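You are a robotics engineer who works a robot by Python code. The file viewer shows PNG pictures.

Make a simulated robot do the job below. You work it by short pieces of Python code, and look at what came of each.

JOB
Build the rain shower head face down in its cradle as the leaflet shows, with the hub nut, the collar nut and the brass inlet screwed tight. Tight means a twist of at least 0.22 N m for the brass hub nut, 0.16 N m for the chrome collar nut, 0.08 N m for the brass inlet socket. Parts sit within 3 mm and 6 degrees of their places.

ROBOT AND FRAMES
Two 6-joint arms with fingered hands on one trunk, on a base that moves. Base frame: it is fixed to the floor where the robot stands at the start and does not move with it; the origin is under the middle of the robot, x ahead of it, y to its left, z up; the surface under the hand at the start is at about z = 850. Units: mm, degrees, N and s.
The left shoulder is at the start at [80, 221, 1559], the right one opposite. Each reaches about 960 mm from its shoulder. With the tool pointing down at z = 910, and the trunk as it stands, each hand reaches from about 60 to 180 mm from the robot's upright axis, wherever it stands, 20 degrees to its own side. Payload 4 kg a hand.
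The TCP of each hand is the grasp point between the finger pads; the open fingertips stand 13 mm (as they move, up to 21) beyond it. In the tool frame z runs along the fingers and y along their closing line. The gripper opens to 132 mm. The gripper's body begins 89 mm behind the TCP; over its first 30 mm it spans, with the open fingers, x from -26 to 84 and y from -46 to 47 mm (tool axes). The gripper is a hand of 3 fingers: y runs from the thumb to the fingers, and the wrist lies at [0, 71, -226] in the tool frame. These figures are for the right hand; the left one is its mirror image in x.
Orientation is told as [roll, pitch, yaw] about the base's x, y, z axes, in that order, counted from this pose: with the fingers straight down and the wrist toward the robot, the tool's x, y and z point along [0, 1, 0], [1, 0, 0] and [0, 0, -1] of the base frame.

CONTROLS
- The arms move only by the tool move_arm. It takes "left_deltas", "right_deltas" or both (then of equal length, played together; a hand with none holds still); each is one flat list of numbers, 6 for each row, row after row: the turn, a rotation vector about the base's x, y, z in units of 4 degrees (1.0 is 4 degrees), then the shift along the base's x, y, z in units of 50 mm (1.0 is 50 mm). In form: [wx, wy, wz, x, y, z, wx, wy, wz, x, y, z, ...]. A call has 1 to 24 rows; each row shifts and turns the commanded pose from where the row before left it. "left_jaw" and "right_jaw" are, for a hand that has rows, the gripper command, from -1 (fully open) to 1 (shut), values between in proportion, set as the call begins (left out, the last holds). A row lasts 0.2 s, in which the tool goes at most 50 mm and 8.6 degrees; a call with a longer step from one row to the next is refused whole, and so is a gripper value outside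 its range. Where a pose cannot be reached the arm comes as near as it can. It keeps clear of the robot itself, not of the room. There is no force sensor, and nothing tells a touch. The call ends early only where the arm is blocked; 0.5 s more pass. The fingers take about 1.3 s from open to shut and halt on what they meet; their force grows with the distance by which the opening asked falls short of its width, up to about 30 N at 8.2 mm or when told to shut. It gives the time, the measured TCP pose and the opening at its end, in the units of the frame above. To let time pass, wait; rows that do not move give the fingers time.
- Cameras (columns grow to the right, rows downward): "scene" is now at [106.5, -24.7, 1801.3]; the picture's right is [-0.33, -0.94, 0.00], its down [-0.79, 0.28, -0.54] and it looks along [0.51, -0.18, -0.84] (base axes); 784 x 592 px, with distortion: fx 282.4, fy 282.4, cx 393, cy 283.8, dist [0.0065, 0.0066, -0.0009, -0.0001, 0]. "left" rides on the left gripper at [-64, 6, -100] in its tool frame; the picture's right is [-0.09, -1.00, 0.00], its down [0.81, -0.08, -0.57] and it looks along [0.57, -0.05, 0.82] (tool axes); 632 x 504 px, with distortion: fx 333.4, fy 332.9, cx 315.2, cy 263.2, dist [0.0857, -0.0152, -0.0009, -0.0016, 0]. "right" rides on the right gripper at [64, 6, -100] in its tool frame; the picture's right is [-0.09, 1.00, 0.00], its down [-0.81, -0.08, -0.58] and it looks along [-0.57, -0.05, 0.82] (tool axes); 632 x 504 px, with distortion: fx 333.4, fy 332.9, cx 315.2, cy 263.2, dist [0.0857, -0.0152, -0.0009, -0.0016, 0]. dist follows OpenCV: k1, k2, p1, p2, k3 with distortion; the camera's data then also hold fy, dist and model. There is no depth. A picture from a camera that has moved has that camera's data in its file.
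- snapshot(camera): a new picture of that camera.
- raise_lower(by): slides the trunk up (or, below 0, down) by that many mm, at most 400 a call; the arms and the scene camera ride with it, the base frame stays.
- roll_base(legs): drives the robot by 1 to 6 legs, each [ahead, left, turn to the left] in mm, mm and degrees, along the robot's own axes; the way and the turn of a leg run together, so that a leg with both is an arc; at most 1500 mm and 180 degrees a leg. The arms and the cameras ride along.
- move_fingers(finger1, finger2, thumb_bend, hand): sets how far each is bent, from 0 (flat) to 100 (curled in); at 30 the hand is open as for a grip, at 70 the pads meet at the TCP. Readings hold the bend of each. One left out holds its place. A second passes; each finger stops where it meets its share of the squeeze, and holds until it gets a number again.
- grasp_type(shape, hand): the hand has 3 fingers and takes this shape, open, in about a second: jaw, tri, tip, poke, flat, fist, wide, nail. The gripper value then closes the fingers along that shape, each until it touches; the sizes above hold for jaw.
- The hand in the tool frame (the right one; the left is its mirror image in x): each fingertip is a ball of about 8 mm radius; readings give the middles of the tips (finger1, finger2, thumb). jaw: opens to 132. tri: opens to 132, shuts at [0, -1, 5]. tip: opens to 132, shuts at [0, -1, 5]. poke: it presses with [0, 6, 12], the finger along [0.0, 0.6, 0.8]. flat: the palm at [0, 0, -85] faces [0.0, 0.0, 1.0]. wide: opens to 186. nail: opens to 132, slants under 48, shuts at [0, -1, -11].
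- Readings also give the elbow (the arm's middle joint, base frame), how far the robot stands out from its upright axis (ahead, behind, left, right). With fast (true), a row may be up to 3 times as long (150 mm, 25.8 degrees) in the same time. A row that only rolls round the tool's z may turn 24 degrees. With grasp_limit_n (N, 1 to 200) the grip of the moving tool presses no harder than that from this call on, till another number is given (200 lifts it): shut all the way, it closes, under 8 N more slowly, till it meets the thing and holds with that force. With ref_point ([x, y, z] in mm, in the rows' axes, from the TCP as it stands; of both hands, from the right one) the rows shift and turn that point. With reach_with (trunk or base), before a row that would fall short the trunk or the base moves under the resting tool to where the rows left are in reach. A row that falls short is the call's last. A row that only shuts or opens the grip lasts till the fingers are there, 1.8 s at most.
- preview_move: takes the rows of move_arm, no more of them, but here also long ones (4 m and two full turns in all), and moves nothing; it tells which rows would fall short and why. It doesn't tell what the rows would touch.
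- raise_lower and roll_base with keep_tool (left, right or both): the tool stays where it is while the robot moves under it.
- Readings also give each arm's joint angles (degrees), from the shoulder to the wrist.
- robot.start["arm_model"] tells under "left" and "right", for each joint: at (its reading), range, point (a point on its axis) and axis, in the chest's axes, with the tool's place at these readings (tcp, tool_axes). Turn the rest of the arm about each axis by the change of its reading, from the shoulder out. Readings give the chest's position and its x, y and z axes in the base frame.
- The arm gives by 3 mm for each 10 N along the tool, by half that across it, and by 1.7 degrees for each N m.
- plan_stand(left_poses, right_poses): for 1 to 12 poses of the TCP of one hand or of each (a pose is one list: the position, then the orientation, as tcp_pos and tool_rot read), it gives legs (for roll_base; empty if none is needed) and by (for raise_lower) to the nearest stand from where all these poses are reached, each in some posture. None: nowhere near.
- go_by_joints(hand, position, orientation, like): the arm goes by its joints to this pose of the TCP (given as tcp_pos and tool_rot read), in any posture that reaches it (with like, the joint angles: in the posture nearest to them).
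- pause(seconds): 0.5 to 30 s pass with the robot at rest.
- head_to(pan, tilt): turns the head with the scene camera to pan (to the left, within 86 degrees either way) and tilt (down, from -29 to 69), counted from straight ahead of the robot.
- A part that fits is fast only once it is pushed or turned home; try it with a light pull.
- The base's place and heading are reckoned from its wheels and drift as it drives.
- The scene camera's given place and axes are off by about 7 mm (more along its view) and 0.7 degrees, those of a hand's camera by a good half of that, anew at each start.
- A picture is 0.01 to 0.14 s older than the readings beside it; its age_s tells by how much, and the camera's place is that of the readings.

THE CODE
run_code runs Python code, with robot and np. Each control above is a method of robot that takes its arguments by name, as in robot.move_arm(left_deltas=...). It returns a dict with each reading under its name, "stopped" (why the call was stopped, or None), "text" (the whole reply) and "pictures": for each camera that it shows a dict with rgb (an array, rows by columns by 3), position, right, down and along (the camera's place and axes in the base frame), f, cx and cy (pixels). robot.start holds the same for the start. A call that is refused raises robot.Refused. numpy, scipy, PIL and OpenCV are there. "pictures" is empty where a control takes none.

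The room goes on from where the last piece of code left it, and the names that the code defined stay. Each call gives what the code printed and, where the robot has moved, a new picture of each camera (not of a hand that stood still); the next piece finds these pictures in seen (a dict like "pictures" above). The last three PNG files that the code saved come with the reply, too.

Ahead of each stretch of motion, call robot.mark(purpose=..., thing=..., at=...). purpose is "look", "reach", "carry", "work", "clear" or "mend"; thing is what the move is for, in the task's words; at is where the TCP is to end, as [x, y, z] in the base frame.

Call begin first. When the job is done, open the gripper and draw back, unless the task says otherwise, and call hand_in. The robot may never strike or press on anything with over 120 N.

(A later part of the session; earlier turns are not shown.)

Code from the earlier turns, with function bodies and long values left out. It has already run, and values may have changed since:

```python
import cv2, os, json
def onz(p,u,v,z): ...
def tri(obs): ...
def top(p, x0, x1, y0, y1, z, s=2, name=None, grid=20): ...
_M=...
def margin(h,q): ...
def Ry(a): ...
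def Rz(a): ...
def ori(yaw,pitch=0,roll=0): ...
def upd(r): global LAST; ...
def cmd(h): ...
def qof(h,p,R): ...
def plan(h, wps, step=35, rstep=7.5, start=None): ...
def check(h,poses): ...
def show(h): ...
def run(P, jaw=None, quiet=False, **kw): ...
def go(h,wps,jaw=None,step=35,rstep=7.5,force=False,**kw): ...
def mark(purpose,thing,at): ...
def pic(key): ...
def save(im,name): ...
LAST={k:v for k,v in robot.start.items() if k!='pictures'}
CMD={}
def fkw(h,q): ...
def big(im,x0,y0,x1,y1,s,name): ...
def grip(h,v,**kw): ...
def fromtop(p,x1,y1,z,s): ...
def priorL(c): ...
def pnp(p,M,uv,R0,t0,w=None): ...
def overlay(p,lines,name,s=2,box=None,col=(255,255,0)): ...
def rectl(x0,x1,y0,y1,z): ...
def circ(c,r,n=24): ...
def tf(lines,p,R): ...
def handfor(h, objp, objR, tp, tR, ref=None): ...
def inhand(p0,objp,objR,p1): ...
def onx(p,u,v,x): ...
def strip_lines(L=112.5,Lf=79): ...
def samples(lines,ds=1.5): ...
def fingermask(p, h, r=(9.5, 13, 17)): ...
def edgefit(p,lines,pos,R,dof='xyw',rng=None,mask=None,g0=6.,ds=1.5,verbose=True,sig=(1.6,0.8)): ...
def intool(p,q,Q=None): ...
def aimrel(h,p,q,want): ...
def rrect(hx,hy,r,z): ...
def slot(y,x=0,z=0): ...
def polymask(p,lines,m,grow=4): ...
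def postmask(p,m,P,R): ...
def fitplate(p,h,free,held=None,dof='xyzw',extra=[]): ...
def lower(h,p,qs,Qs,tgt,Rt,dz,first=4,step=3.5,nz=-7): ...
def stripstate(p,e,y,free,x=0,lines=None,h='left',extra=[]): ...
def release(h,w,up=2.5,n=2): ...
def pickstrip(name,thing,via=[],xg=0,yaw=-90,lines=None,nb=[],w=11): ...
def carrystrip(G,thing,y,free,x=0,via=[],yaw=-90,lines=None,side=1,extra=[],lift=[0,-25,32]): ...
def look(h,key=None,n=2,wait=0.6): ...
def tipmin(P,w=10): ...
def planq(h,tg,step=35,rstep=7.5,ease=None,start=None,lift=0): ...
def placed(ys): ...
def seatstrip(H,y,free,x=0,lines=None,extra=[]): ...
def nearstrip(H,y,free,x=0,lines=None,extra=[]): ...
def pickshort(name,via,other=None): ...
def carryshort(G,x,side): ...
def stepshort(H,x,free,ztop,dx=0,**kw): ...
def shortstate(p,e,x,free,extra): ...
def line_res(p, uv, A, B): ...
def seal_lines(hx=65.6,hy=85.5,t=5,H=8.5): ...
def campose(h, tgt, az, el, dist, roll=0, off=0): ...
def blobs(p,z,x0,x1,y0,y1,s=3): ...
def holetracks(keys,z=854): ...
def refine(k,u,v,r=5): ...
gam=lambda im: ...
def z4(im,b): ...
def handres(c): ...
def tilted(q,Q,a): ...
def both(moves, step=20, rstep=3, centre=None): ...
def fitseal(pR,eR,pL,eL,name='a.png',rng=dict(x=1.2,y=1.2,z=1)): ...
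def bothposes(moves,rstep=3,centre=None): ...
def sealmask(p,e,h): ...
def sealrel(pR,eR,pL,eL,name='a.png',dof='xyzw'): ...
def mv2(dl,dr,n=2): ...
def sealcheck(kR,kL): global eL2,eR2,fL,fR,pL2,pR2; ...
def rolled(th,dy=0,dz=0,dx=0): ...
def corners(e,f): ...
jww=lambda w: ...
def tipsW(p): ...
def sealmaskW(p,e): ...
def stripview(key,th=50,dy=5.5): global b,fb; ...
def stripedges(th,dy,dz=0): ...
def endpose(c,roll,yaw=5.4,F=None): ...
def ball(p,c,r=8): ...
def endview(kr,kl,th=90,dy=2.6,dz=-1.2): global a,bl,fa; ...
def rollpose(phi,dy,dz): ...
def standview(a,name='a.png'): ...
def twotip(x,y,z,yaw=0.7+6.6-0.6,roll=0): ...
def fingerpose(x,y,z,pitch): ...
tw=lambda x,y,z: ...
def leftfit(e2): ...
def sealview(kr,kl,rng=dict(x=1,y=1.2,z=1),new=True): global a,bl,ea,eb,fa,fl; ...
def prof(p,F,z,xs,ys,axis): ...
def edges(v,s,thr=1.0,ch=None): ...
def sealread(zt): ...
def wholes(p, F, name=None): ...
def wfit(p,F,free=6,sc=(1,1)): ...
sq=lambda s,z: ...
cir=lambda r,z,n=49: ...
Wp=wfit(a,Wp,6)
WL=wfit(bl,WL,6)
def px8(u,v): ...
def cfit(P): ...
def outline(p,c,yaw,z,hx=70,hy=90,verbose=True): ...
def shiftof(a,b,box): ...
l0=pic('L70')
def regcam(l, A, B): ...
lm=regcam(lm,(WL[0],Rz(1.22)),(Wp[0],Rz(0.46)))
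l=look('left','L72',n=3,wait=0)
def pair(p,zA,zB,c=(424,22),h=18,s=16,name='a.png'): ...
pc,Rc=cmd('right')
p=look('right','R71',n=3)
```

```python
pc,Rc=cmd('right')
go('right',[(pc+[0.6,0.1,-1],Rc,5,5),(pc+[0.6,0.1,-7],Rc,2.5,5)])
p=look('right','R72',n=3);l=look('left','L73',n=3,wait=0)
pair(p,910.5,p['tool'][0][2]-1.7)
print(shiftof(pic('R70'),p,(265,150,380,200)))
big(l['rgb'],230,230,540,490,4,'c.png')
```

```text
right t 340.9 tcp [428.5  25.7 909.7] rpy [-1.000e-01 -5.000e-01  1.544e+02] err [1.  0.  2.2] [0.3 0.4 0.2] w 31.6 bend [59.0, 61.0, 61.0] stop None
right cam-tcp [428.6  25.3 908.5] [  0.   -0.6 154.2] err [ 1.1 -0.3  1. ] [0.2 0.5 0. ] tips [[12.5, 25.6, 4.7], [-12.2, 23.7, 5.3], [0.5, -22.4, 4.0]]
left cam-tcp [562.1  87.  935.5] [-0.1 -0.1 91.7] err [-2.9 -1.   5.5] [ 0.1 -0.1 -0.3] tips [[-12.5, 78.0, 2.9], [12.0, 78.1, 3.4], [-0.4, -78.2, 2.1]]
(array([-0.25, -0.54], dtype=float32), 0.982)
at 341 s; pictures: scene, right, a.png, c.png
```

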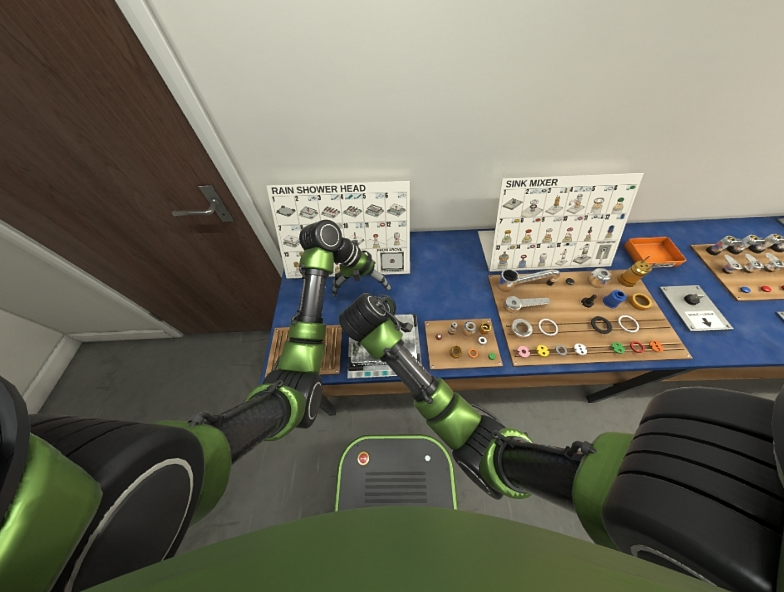

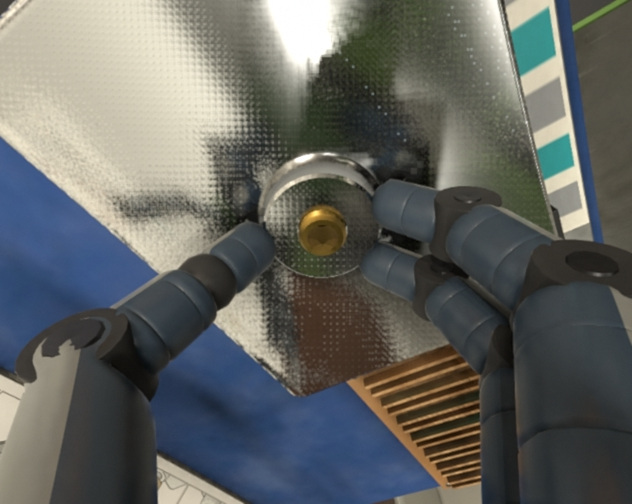

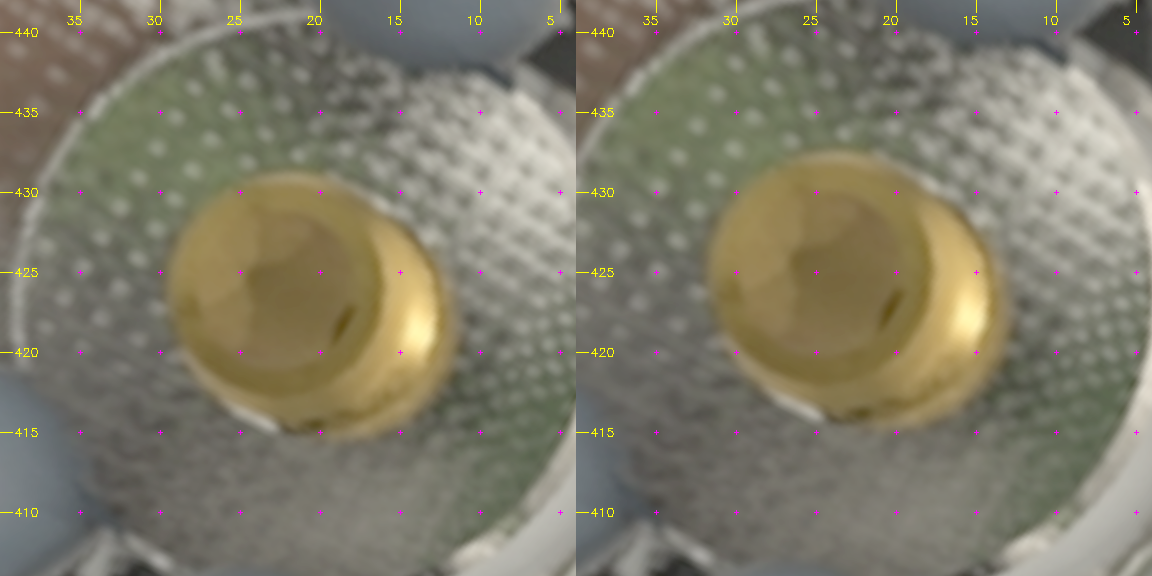

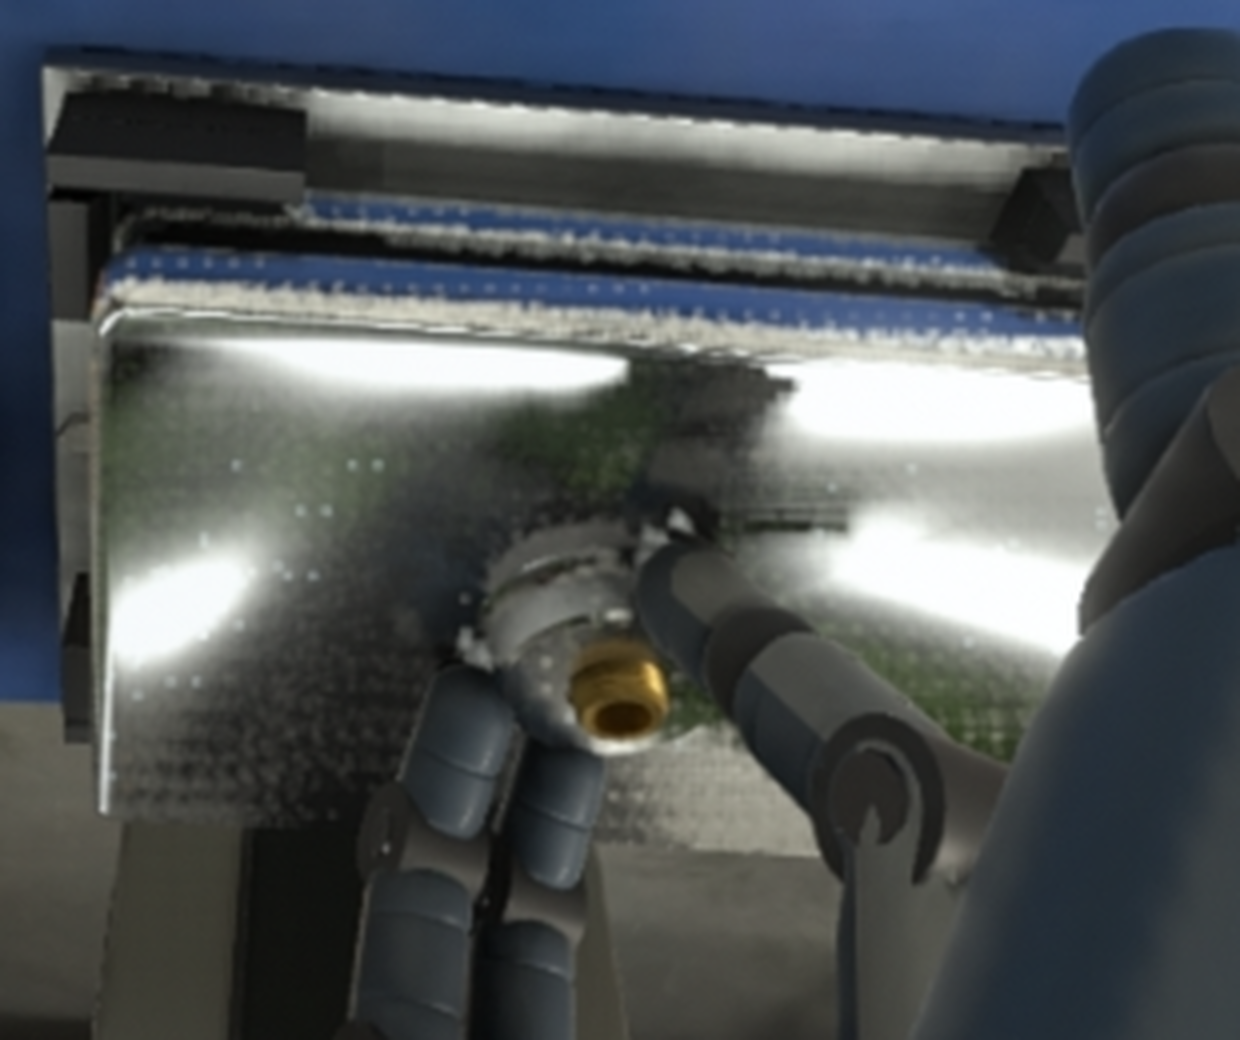

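```python
pc,Rc=cmd('right')
go('right',[(pc+[0,0,-9.5],Rc,2.5,5)])
p=look('right','R73',n=3);l=look('left','L74',n=3,wait=0)
print(shiftof(pic('R70'),p,(265,150,380,200)))
big(l['rgb'],230,230,540,490,4,'c.png')
save(cv2.resize(p['rgb'],None,fx=2,fy=2,interpolation=cv2.INTER_CUBIC),'a.png')
```

```text
right t 342.6 tcp [429.7  25.8 903.3] rpy [ -0.2  -0.2 154.3] err [2.2 0.1 5.3] [0.3 0.1 0.1] w 31.9 bend [59.0, 61.0, 61.0] stop None
right cam-tcp [427.8  24.8 903.7] [ -0.2   0.  154.3] err [ 0.3 -0.9  5.7] [ 0.1 -0.1  0.1] tips [[11.8, 27.4, 4.6], [-12.2, 23.7, 5.3], [0.5, -22.4, 4.0]]
left cam-tcp [561.7  85.4 935.5] [-0.   0.1 91.9] err [-3.3 -2.6  5.5] [-0.1 -0.  -0.1] tips [[-12.5, 78.0, 2.9], [12.0, 78.1, 3.4], [-0.4, -78.2, 2.1]]
(array([ 0.43, -0.1 ], dtype=float32), 0.952)
at 343 s; pictures: scene, right, c.png, a.png
```

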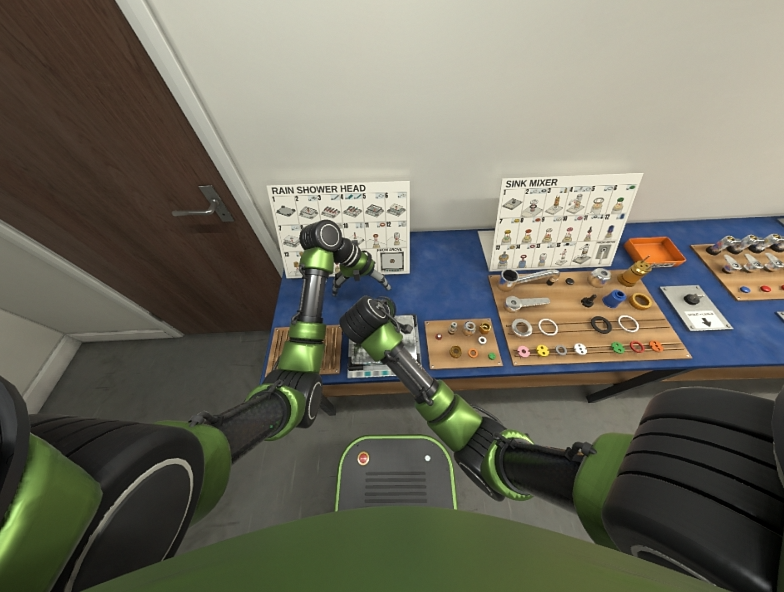

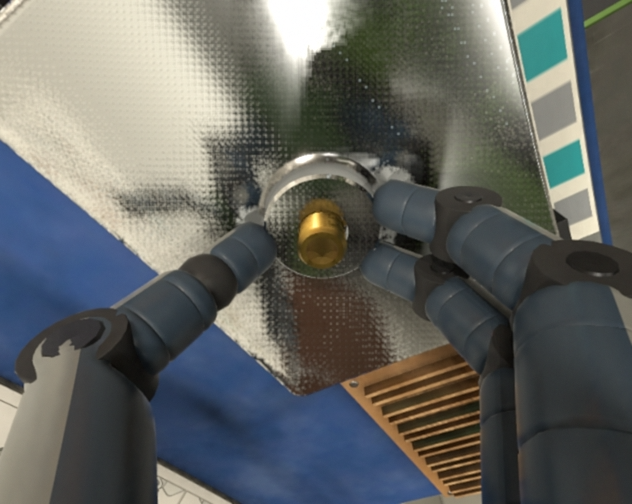

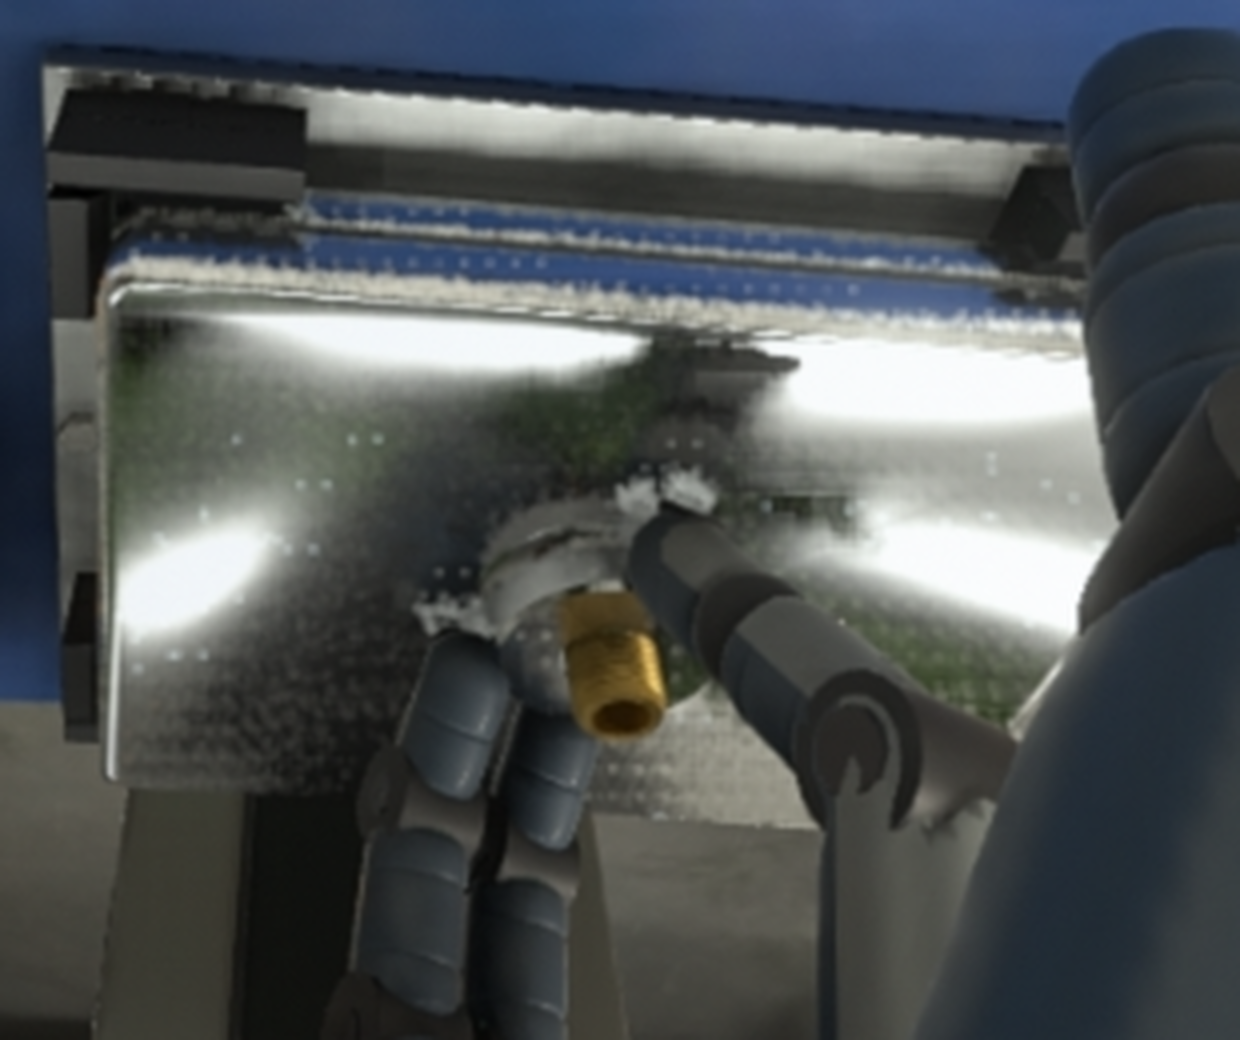

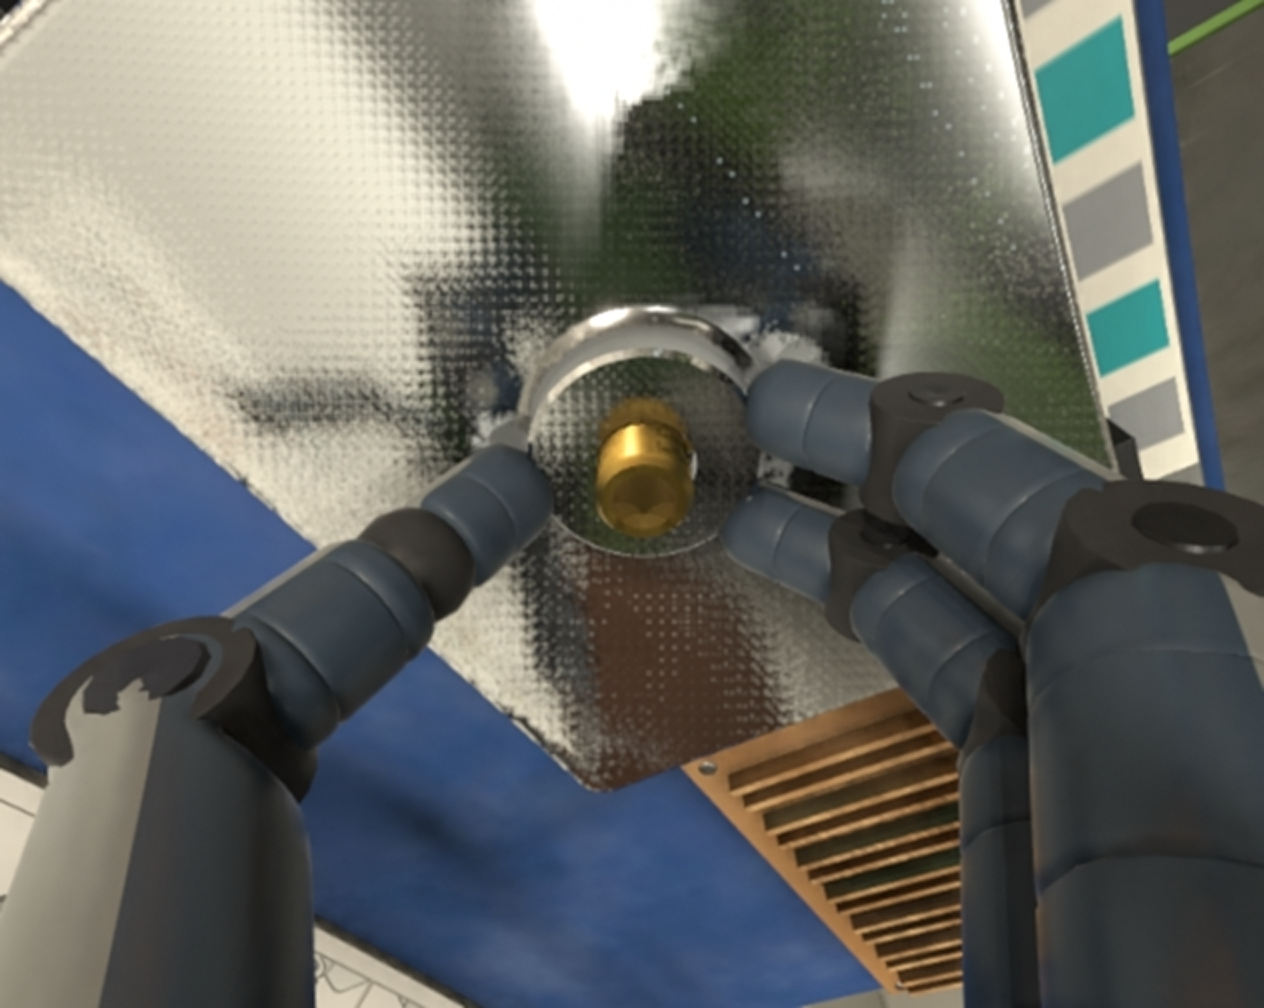

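```python
print(_M['right']['rg'])
print([k for k in LAST.keys()])
print(LAST['chest position'])
import copy
def scan(h,pos,yaws,dz):
    old=list(LAST['chest position']);LAST['chest position']=[old[0],old[1],dz]
    out=[]
    for y in yaws:
        try:
            q=qof(h,np.array(pos,float),ori(y))
            out.append((y,None if q is None else int(margin(h,q)),None if q is None else np.round(q).astype(int).tolist()))
        except Exception as e: out.append((y,None,str(e)))
    LAST['chest position']=old
    return out
for cz in [1405,1480,1540,1580]:
    for z in [925,990]:
        o=scan('right',[424,22,z],range(-90,271,15),cz)
        print(cz,z,[(y,m) for y,m,q in o])
for y,m,q in scan('right',[424,22,925],range(-90,271,15),1580): print(y,m,q)
```

```text
[[-107.  107.]
 [ -66.  124.]
 [   2.  147.]
 [-164.  164.]
 [-115.  115.]
 [-172.  172.]]
['stopped', 'text', 'time', 'left_tcp_pos', 'left_tool_rot', 'left_gripper_width', 'left_shape', 'left_bend', 'left_fingertips', 'left_joint angles', 'left_elbow', 'right_tcp_pos', 'right_tool_rot', 'right_gripper_width', 'right_shape', 'right_bend', 'right_fingertips', 'right_joint angles', 'right_elbow', 'trunk travel left (down, up)', 'robot x, y, heading', 'stands out', 'chest position', 'chest axes', 'head pan, tilt', 'arm_model', "left joints allow a turn about the tool's z of", "right joints allow a turn about the tool's z of", 'right hand out of reach, approached as far as the arm can']
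[411.4, 223.0, 1405.3]
1405 925 [(-90, 20), (-75, 12), (-60, 3), (-45, -5), (-30, -13), (-15, -21), (0, -27), (15, -32), (30, -35), (45, -34), (60, -31), (75, -25), (90, -18), (105, -10), (120, -2), (135, 6), (150, 15), (165, 23), (180, 28), (195, 13), (210, -2), (225, 3), (240, 18), (255, 27), (270, 20)]
1405 990 [(-90, 11), (-75, 4), (-60, -3), (-45, -12), (-30, -20), (-15, -28), (0, -35), (15, -41), (30, -44), (45, -44), (60, -39), (75, -33), (90, -25), (105, -17), (120, -9), (135, 0), (150, 6), (165, 14), (180, 20), (195, 10), (210, -3), (225, 1), (240, 15), (255, 18), (270, 11)]
1480 925 [(-90, 30), (-75, 21), (-60, 12), (-45, 3), (-30, -4), (-15, -11), (0, -17), (15, -21), (30, -23), (45, -23), (60, -20), (75, -15), (90, -9), (105, -1), (120, 6), (135, 15), (150, 24), (165, 33), (180, 33), (195, 16), (210, -1), (225, 5), (240, 23), (255, 38), (270, 30)]
1480 990 [(-90, 21), (-75, 13), (-60, 4), (-45, -4), (-30, -12), (-15, -19), (0, -26), (15, -31), (30, -33), (45, -33), (60, -29), (75, -24), (90, -17), (105, -9), (120, 0), (135, 7), (150, 16), (165, 24), (180, 28), (195, 13), (210, -2), (225, 3), (240, 19), (255, 29), (270, 21)]
1540 925 [(-90, 38), (-75, 29), (-60, 19), (-45, 11), (-30, 3), (-15, -2), (0, -8), (15, -11), (30, -13), (45, -12), (60, -10), (75, -6), (90, 0), (105, 6), (120, 14), (135, 23), (150, 32), (165, 41), (180, 38), (195, 20), (210, -1), (225, 6), (240, 27), (255, 44), (270, 38)]
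1540 990 [(-90, 29), (-75, 20), (-60, 11), (-45, 3), (-30, -5), (-15, -12), (0, -18), (15, -22), (30, -24), (45, -23), (60, -20), (75, -16), (90, -9), (105, -2), (120, 6), (135, 15), (150, 24), (165, 33), (180, 33), (195, 16), (210, -1), (225, 5), (240, 22), (255, 38), (270, 29)]
1580 925 [(-90, 43), (-75, 34), (-60, 25), (-45, 16), (-30, 9), (-15, 3), (0, -1), (15, -4), (30, -5), (45, -5), (60, -3), (75, 0), (90, 5), (105, 12), (120, 19), (135, 28), (150, 37), (165, 47), (180, 42), (195, 22), (210, 0), (225, 8), (240, 30), (255, 48), (270, 43)]
1580 990 [(-90, 35), (-75, 25), (-60, 16), (-45, 8), (-30, 0), (-15, -6), (0, -12), (15, -15), (30, -17), (45, -17), (60, -14), (75, -10), (90, -4), (105, 3), (120, 11), (135, 20), (150, 29), (165, 38), (180, 36), (195, 18), (210, -1), (225, 6), (240, 25), (255, 42), (270, 35)]
-90 43 [-28, 2, 85, 38, -71, 109]
-75 34 [-27, 5, 81, 40, -81, 96]
-60 25 [-27, 8, 78, 40, -90, 84]
-45 16 [-27, 11, 74, 38, -98, 72]
-30 9 [-28, 14, 70, 34, -105, 60]
-15 3 [-30, 16, 66, 28, -112, 47]
0 -1 [-31, 18, 63, 21, -116, 33]
15 -4 [-33, 20, 61, 13, -119, 19]
30 -5 [-36, 20, 60, 3, -121, 5]
45 -5 [-38, 20, 61, -6, -120, -10]
60 -3 [-40, 19, 62, -16, -118, -25]
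75 0 [-42, 18, 64, -24, -115, -39]
90 5 [-43, 15, 68, -30, -109, -52]
105 12 [-45, 13, 71, -35, -103, -64]
120 19 [-45, 10, 75, -39, -95, -76]
135 28 [-46, 7, 79, -40, -86, -88]
150 37 [-45, 4, 83, -39, -77, -100]
165 47 [-44, 1, 86, -36, -67, -114]
180 42 [-42, -1, 88, -29, -59, -130]
195 22 [-40, -3, 90, -19, -51, -149]
210 0 [-37, -3, 91, -5, -48, -172]
225 8 [-34, -3, 90, 11, -49, 163]
240 30 [-31, -2, 89, 24, -54, 142]
255 48 [-29, 0, 87, 32, -62, 124]
270 43 [-28, 2, 85, 38, -71, 109]
at 343 s; pictures: none, as the robot has not moved
```

```python
print(LAST['chest axes'],LAST['robot x, y, heading'],LAST['trunk travel left (down, up)'])
cx,sx=np.cos(np.radians(-46.4)),np.sin(np.radians(-46.4))
def scan2(h,pos,yaws,back,left,cz):
    old=list(LAST['chest position'])
    LAST['chest position']=[old[0]-back*cx-left*sx,old[1]-back*sx+left*cx,cz]
    out=[]
    for y in yaws:
        try:
            q=qof(h,np.array(pos,float),ori(y));e=np.linalg.norm(fkw(h,q)[0]-pos)
            out.append((y,int(margin(h,q)) if e<1 else None,np.round(q).astype(int).tolist()))
        except Exception as e: out.append((y,None,str(e)))
    LAST['chest position']=old
    return out
for back in [0,80,120,160,200,240]:
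    for cz in [1500,1580]:
        s=''
        for z in [925,1000]:
            o=scan2('right',[424,22,z],range(-120,181,15),back,0,cz)
            ms=[m for y,m,q in o]
            s+=' z%d: '%z+('unreach ' if None in ms else 'min margin %d  j3min %d'%(min(ms),min(q[2] for y,m,q in o)))
        o=scan2('right',[384,-189,885],range(-120,181,15),back,0,cz);ms=[m for y,m,q in o]
        s+=' | nut: '+('unreach ' if None in ms else 'min margin %d'%min(ms))
        o=scan2('left',[561,86,980],[92],back,0,cz)
        print(back,cz,s,'| left',o)
```

```text
[[0.6708, -0.7416, -0.0015], [0.7416, 0.6708, -0.0004], [0.0013, -0.0009, 1.0]] [408.2, 225.3, -47.6] [-656.0, 184.0]
0 1500  z925: unreach  z1000: min margin -32  j3min 88 | nut: min margin -18 | left [(92, 19, [-6, 16, 90, 40, -96, 107])]
0 1580  z925: unreach  z1000: unreach  | nut: min margin -4 | left [(92, 29, [-6, 15, 77, 39, -86, 99])]
80 1500  z925: min margin -13  j3min 57 z1000: min margin -26  j3min 71 | nut: min margin -15 | left [(92, 23, [-5, 29, 70, 39, -91, 102])]
80 1580  z925: unreach  z1000: min margin -12  j3min 56 | nut: min margin 0 | left [(92, 34, [-5, 30, 55, 40, -81, 93])]
120 1500  z925: min margin -7  j3min 43 z1000: min margin -21  j3min 59 | nut: min margin -12 | left [(92, 27, [-5, 37, 57, 40, -88, 98])]
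120 1580  z925: unreach  z1000: min margin -5  j3min 41 | nut: min margin 0 | left [(92, 33, [-5, 41, 36, 41, -75, 87])]
160 1500  z925: unreach  z1000: min margin -14  j3min 44 | nut: min margin -8 | left [(92, 33, [-4, 47, 38, 40, -81, 93])]
160 1580  z925: unreach  z1000: unreach  | nut: min margin 0 | left [(92, None, "'NoneType' object is not subscriptable")]
200 1500  z925: unreach  z1000: unreach  | nut: min margin -2 | left [(92, None, "'NoneType' object is not subscriptable")]
200 1580  z925: unreach  z1000: unreach  | nut: unreach  | left [(92, None, "'NoneType' object is not subscriptable")]
240 1500  z925: unreach  z1000: unreach  | nut: unreach  | left [(92, None, "'NoneType' object is not subscriptable")]
240 1580  z925: unreach  z1000: unreach  | nut: unreach  | left [(92, None, "'NoneType' object is not subscriptable")]
at 343 s; pictures: none, as the robot has not moved
```

```python
mark('clear','silver back cover',[428,25,1078])
pc,Rc=cmd('right')
go('right',[(pc+[0,0,4.5],Rc,5,5)])
go('right',[(pc+[0,0,5],Rc,5,5)],jaw=jww(60))
go('right',[(pc+[0,0,35],Rc,15,5)])
p=look('right','R74',n=3);l=look('left','L75',n=3,wait=0)
big(l['rgb'],230,230,540,490,4,'c.png')
save(cv2.resize(p['rgb'],None,fx=2,fy=2,interpolation=cv2.INTER_CUBIC),'a.png')
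print(CMD)
```

```text
right t 343.7 tcp [429.6  25.7 903.6] rpy [-1.000e-01 -3.000e-01  1.543e+02] err [2.2 0.1 1.1] [0.2 0.2 0.1] w 31.8 bend [59.0, 61.0, 61.0] stop None
right t 344.9 tcp [428.7  25.9 903.6] rpy [-1.000e-01 -3.000e-01  1.543e+02] err [1.2 0.2 0.6] [0.2 0.2 0.1] w 59.4 bend [52.0, 52.0, 52.0] stop None
right t 345.8 tcp [427.7  25.7 934.8] rpy [-1.000e-01 -3.000e-01  1.543e+02] err [0.2 0.  1.8] [0.2 0.2 0.1] w 59.7 bend [52.0, 52.0, 52.0] stop None
right cam-tcp [428.   24.6 933. ] [-1.000e-01 -3.000e-01  1.543e+02] err [ 0.5 -1.   0. ] [0.2 0.3 0.1] tips [[11.9, 38.0, 4.9], [-12.1, 37.3, 5.0], [0.4, -38.6, 4.0]]
left cam-tcp [562.   85.4 935.5] [ 0.   0.1 91.9] err [-3.  -2.6  5.5] [-0.1  0.  -0.1] tips [[-12.5, 78.0, 2.9], [12.0, 78.1, 3.4], [-0.4, -78.2, 2.1]]
{'left': (array([ 861.56216602, -123.17058186,  930.        ]), array([[-0.71447268,  0.69966334,  0.        ],
       [ 0.69966334,  0.71447268,  0.        ],
       [ 0.        ,  0.        , -1.        ]])), 'right': (array([721.57150609, -66.58050896, 933.        ]), array([[-0.95212939, -0.3056953 ,  0.        ],
       [-0.3056953 ,  0.95212939,  0.        ],
       [ 0.        ,  0.        , -1.        ]]))}
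at 346 s; pictures: scene, right, c.png, a.png
```

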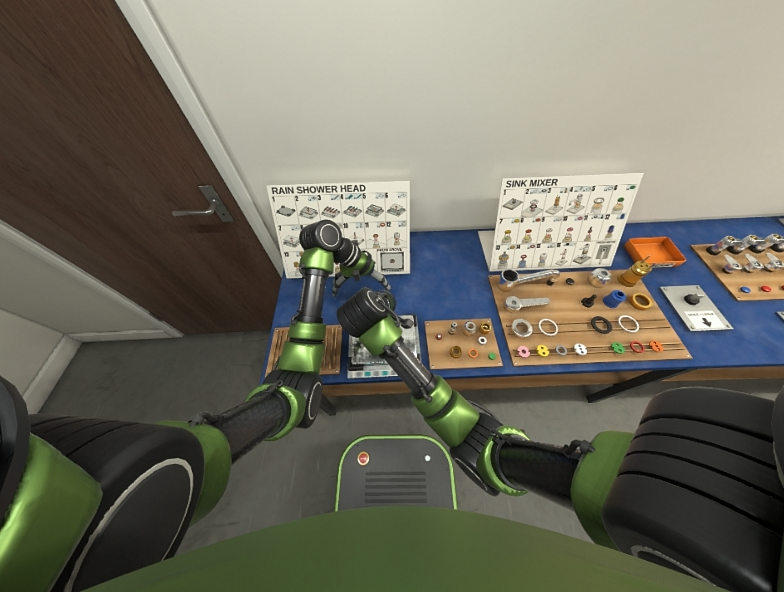

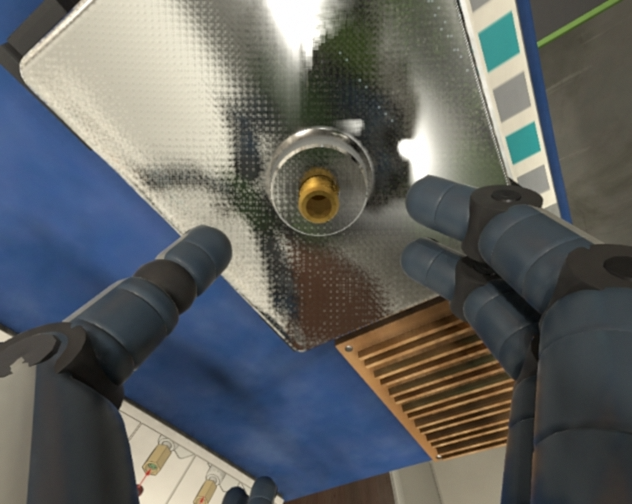

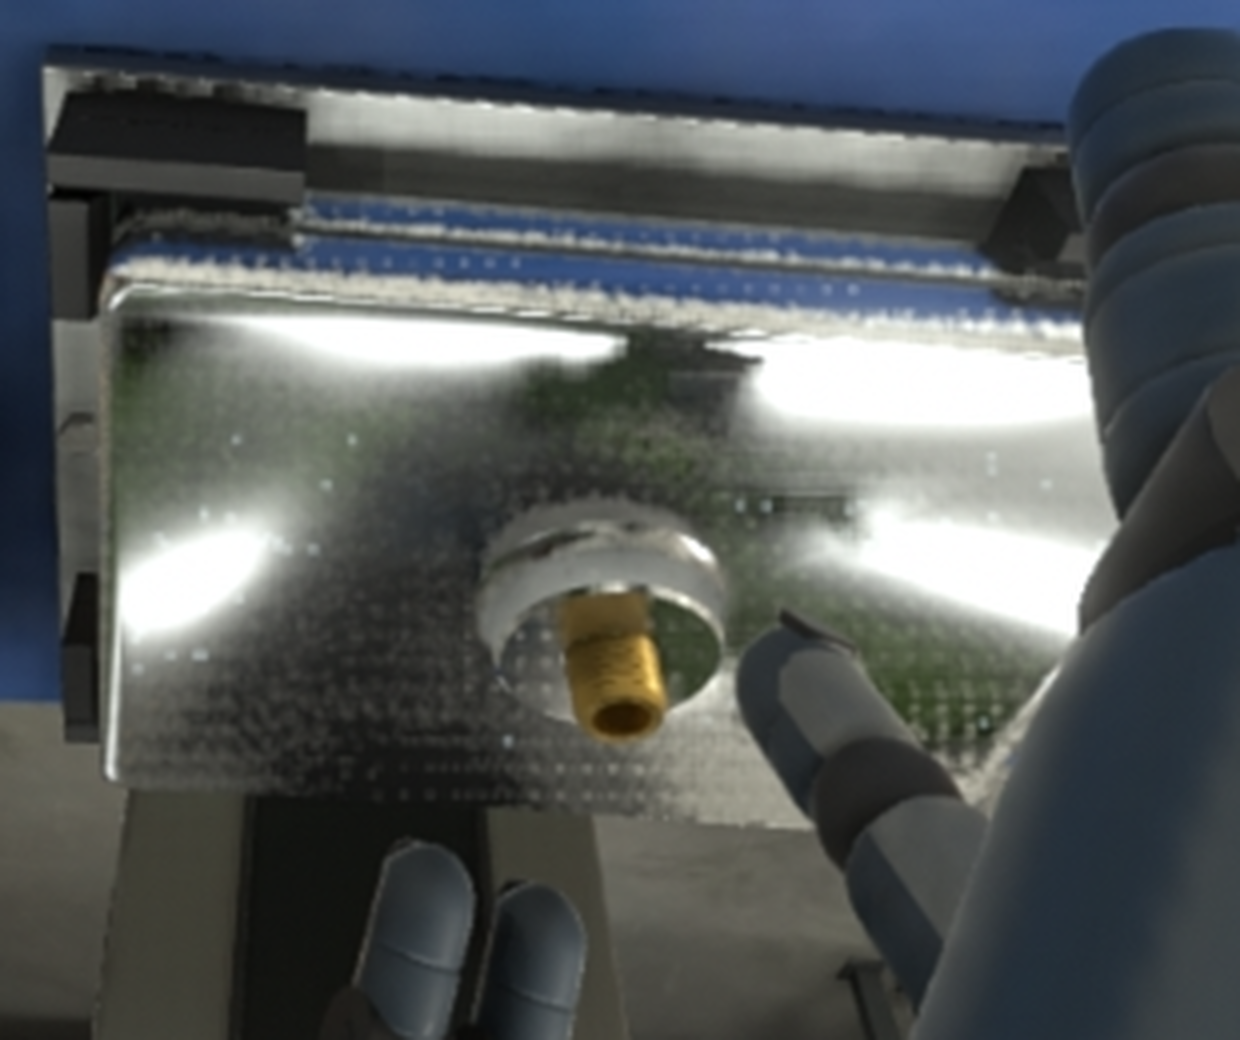

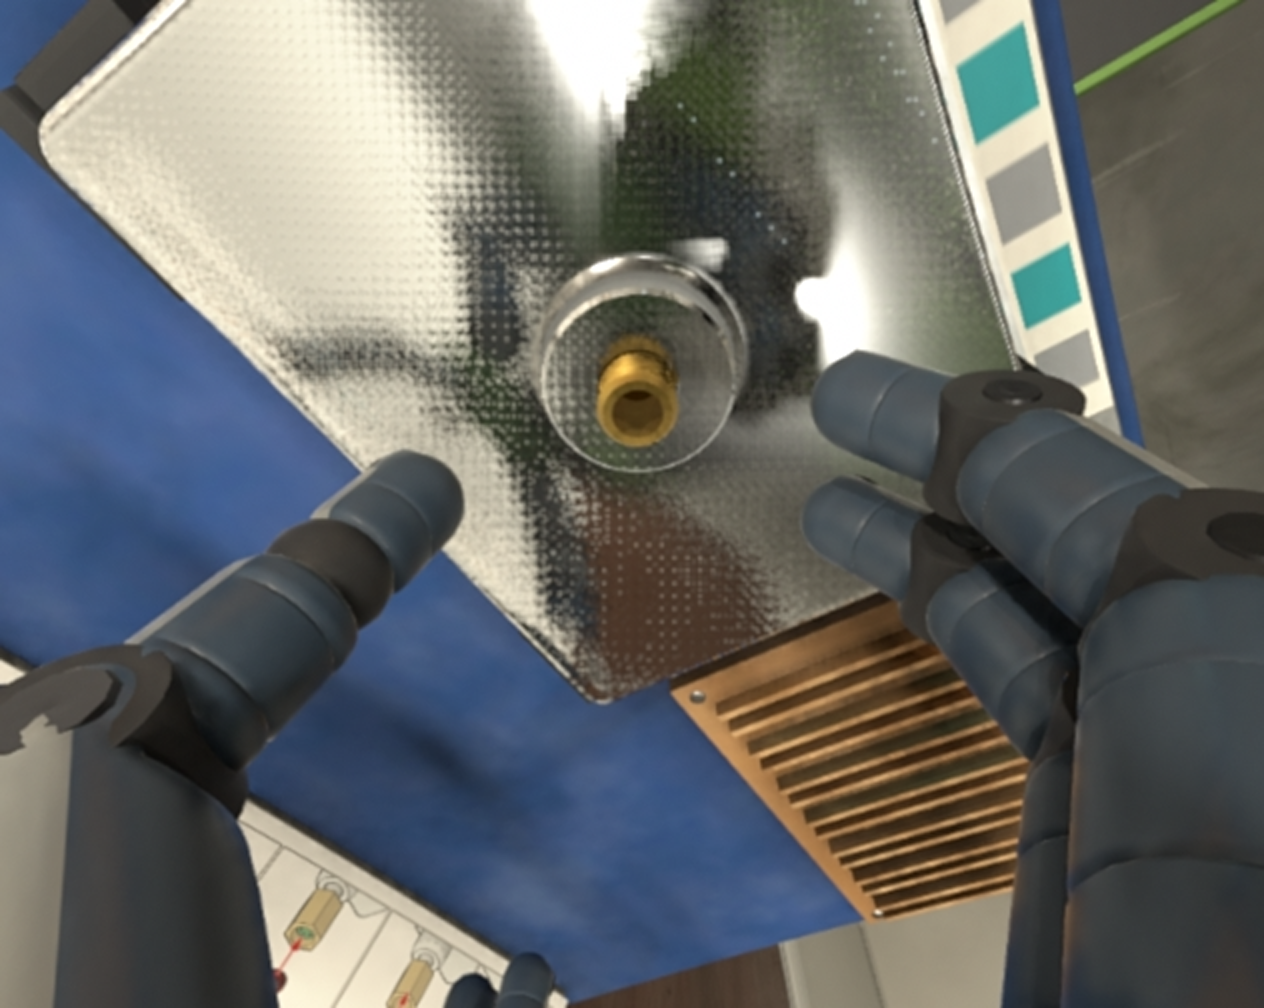

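```python
mark('reach','brass hub nut',[384,-189,945])
r=robot.raise_lower(by=175,keep_tool='both');upd(r);print(r['stopped'],LAST['chest position'],LAST['trunk travel left (down, up)'])
show('right');show('left')
for y,m,q in scan('right',[384,-189,940],range(90,211,15),LAST['chest position'][2]): print(y,m,q)
RL=Ry(15)@ori(97);pL=np.array([548,78,972.])
print(qof('left',pL,RL))
```

```text
None [413.8, 223.3, 1577.1] [-831.0, 9.0]
right t 349.5 tcp [429.   26.5 933.8] rpy [ 1.000e-01 -4.000e-01  1.542e+02] err [1.6 0.9 0.8] [0.1 0.4 0. ] w 59.7 bend [52.0, 52.0, 52.0] stop None
left t 349.5 tcp [562.5  87.2 937. ] rpy [-0.1  0.  91.8] err [-2.5 -0.8  7. ] [ 0.  -0.1 -0.2] w 141.1 bend [27.0, 27.0, 31.0] stop None
90 13 [-20, -8, 99, -39, -102, -76]
105 22 [-20, -11, 101, -40, -93, -87]
120 32 [-20, -14, 104, -39, -83, -99]
135 41 [-19, -16, 106, -37, -72, -112]
150 39 [-16, -19, 108, -31, -62, -127]
165 25 [-13, -20, 109, -21, -53, -146]
180 1 [-9, -21, 109, -6, -49, -170]
195 7 [-4, -21, 109, 10, -49, 164]
210 30 [0, -20, 109, 24, -55, 141]
[ -6.65353728  22.29449464  65.12188043  40.45015292 -89.88255919
 109.56893482]
at 350 s; pictures: scene
```

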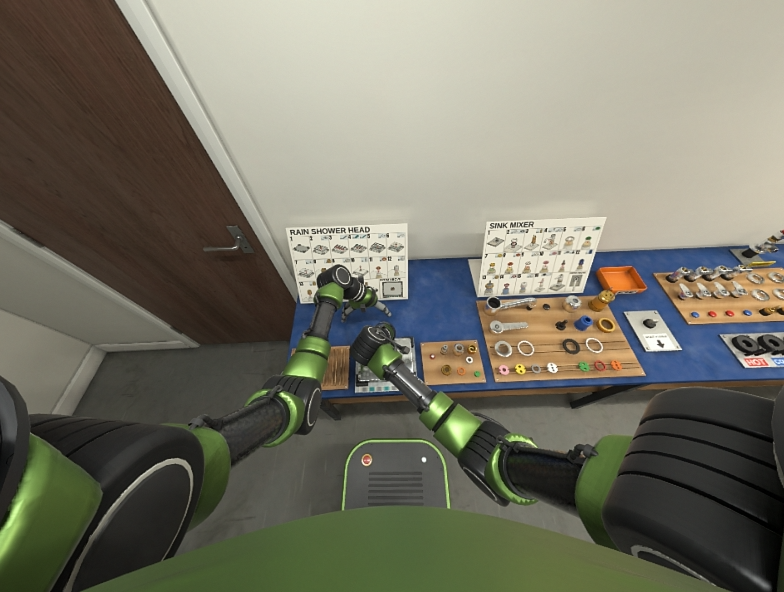

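```python
PR=plan('right',[(np.array([418,-40,962.]),ori(146),35,7),(np.array([392,-170,968.]),ori(130),40,7),(np.array([386,-196,962.]),ori(125),20,7)])
PL=plan('left',[(pL,RL)],step=8,rstep=2.3)
print(len(PR),len(PL));check('right',PR);check('left',PL)
n=max(len(PR),len(PL));PR+=[PR[-1]]*(n-len(PR));PL+=[PL[-1]]*(n-len(PL))
run({'right':PR,'left':PL},{'right':jww(90)})
p=look('right','R75',n=3);l=look('left','L76',n=3,wait=0)
save(cv2.resize(p['rgb'],None,fx=2,fy=2,interpolation=cv2.INTER_CUBIC),'a.png')
save(cv2.resize(l['rgb'],None,fx=2,fy=2,interpolation=cv2.INTER_CUBIC),'b.png')
```

```text
9 7
right rows 9 min margin 32 max joint step 5 end q [-18, -15, 108, -38, -81, -106] 
left rows 7 min margin 25 max joint step 2 end q [-7, 22, 65, 40, -90, 110] 
right t 352.2 tcp [ 386.6 -195.5  962.5] rpy [  0.2  -0.2 125. ] err [0.6 0.5 0.5] [0.  0.3 0. ] w 90.1 bend [43.0, 43.0, 43.0] stop None
left t 352.2 tcp [544.2  77.6 978.3] rpy [14.7 -1.8 96.7] err [-3.8 -0.4  6.3] [ 0.  -0.2 -0.1] w 141.1 bend [27.0, 27.0, 31.0] stop None
right cam-tcp [ 387.7 -197.1  960.4] [ 1.000e-01 -1.000e-01  1.252e+02] err [ 1.7 -1.1 -1.6] [0.  0.2 0.2] tips [[12.2, 51.7, 4.8], [-12.1, 53.0, 5.9], [-0.1, -54.0, 4.0]]
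left cam-tcp [544.4  76.8 977.8] [14.7 -1.8 96.7] err [-3.6 -1.2  5.8] [ 0.  -0.2 -0. ] tips [[-12.5, 78.0, 2.9], [12.0, 78.1, 3.4], [-0.4, -78.2, 2.1]]
at 353 s; pictures: scene, right, left, a.png, b.png
```

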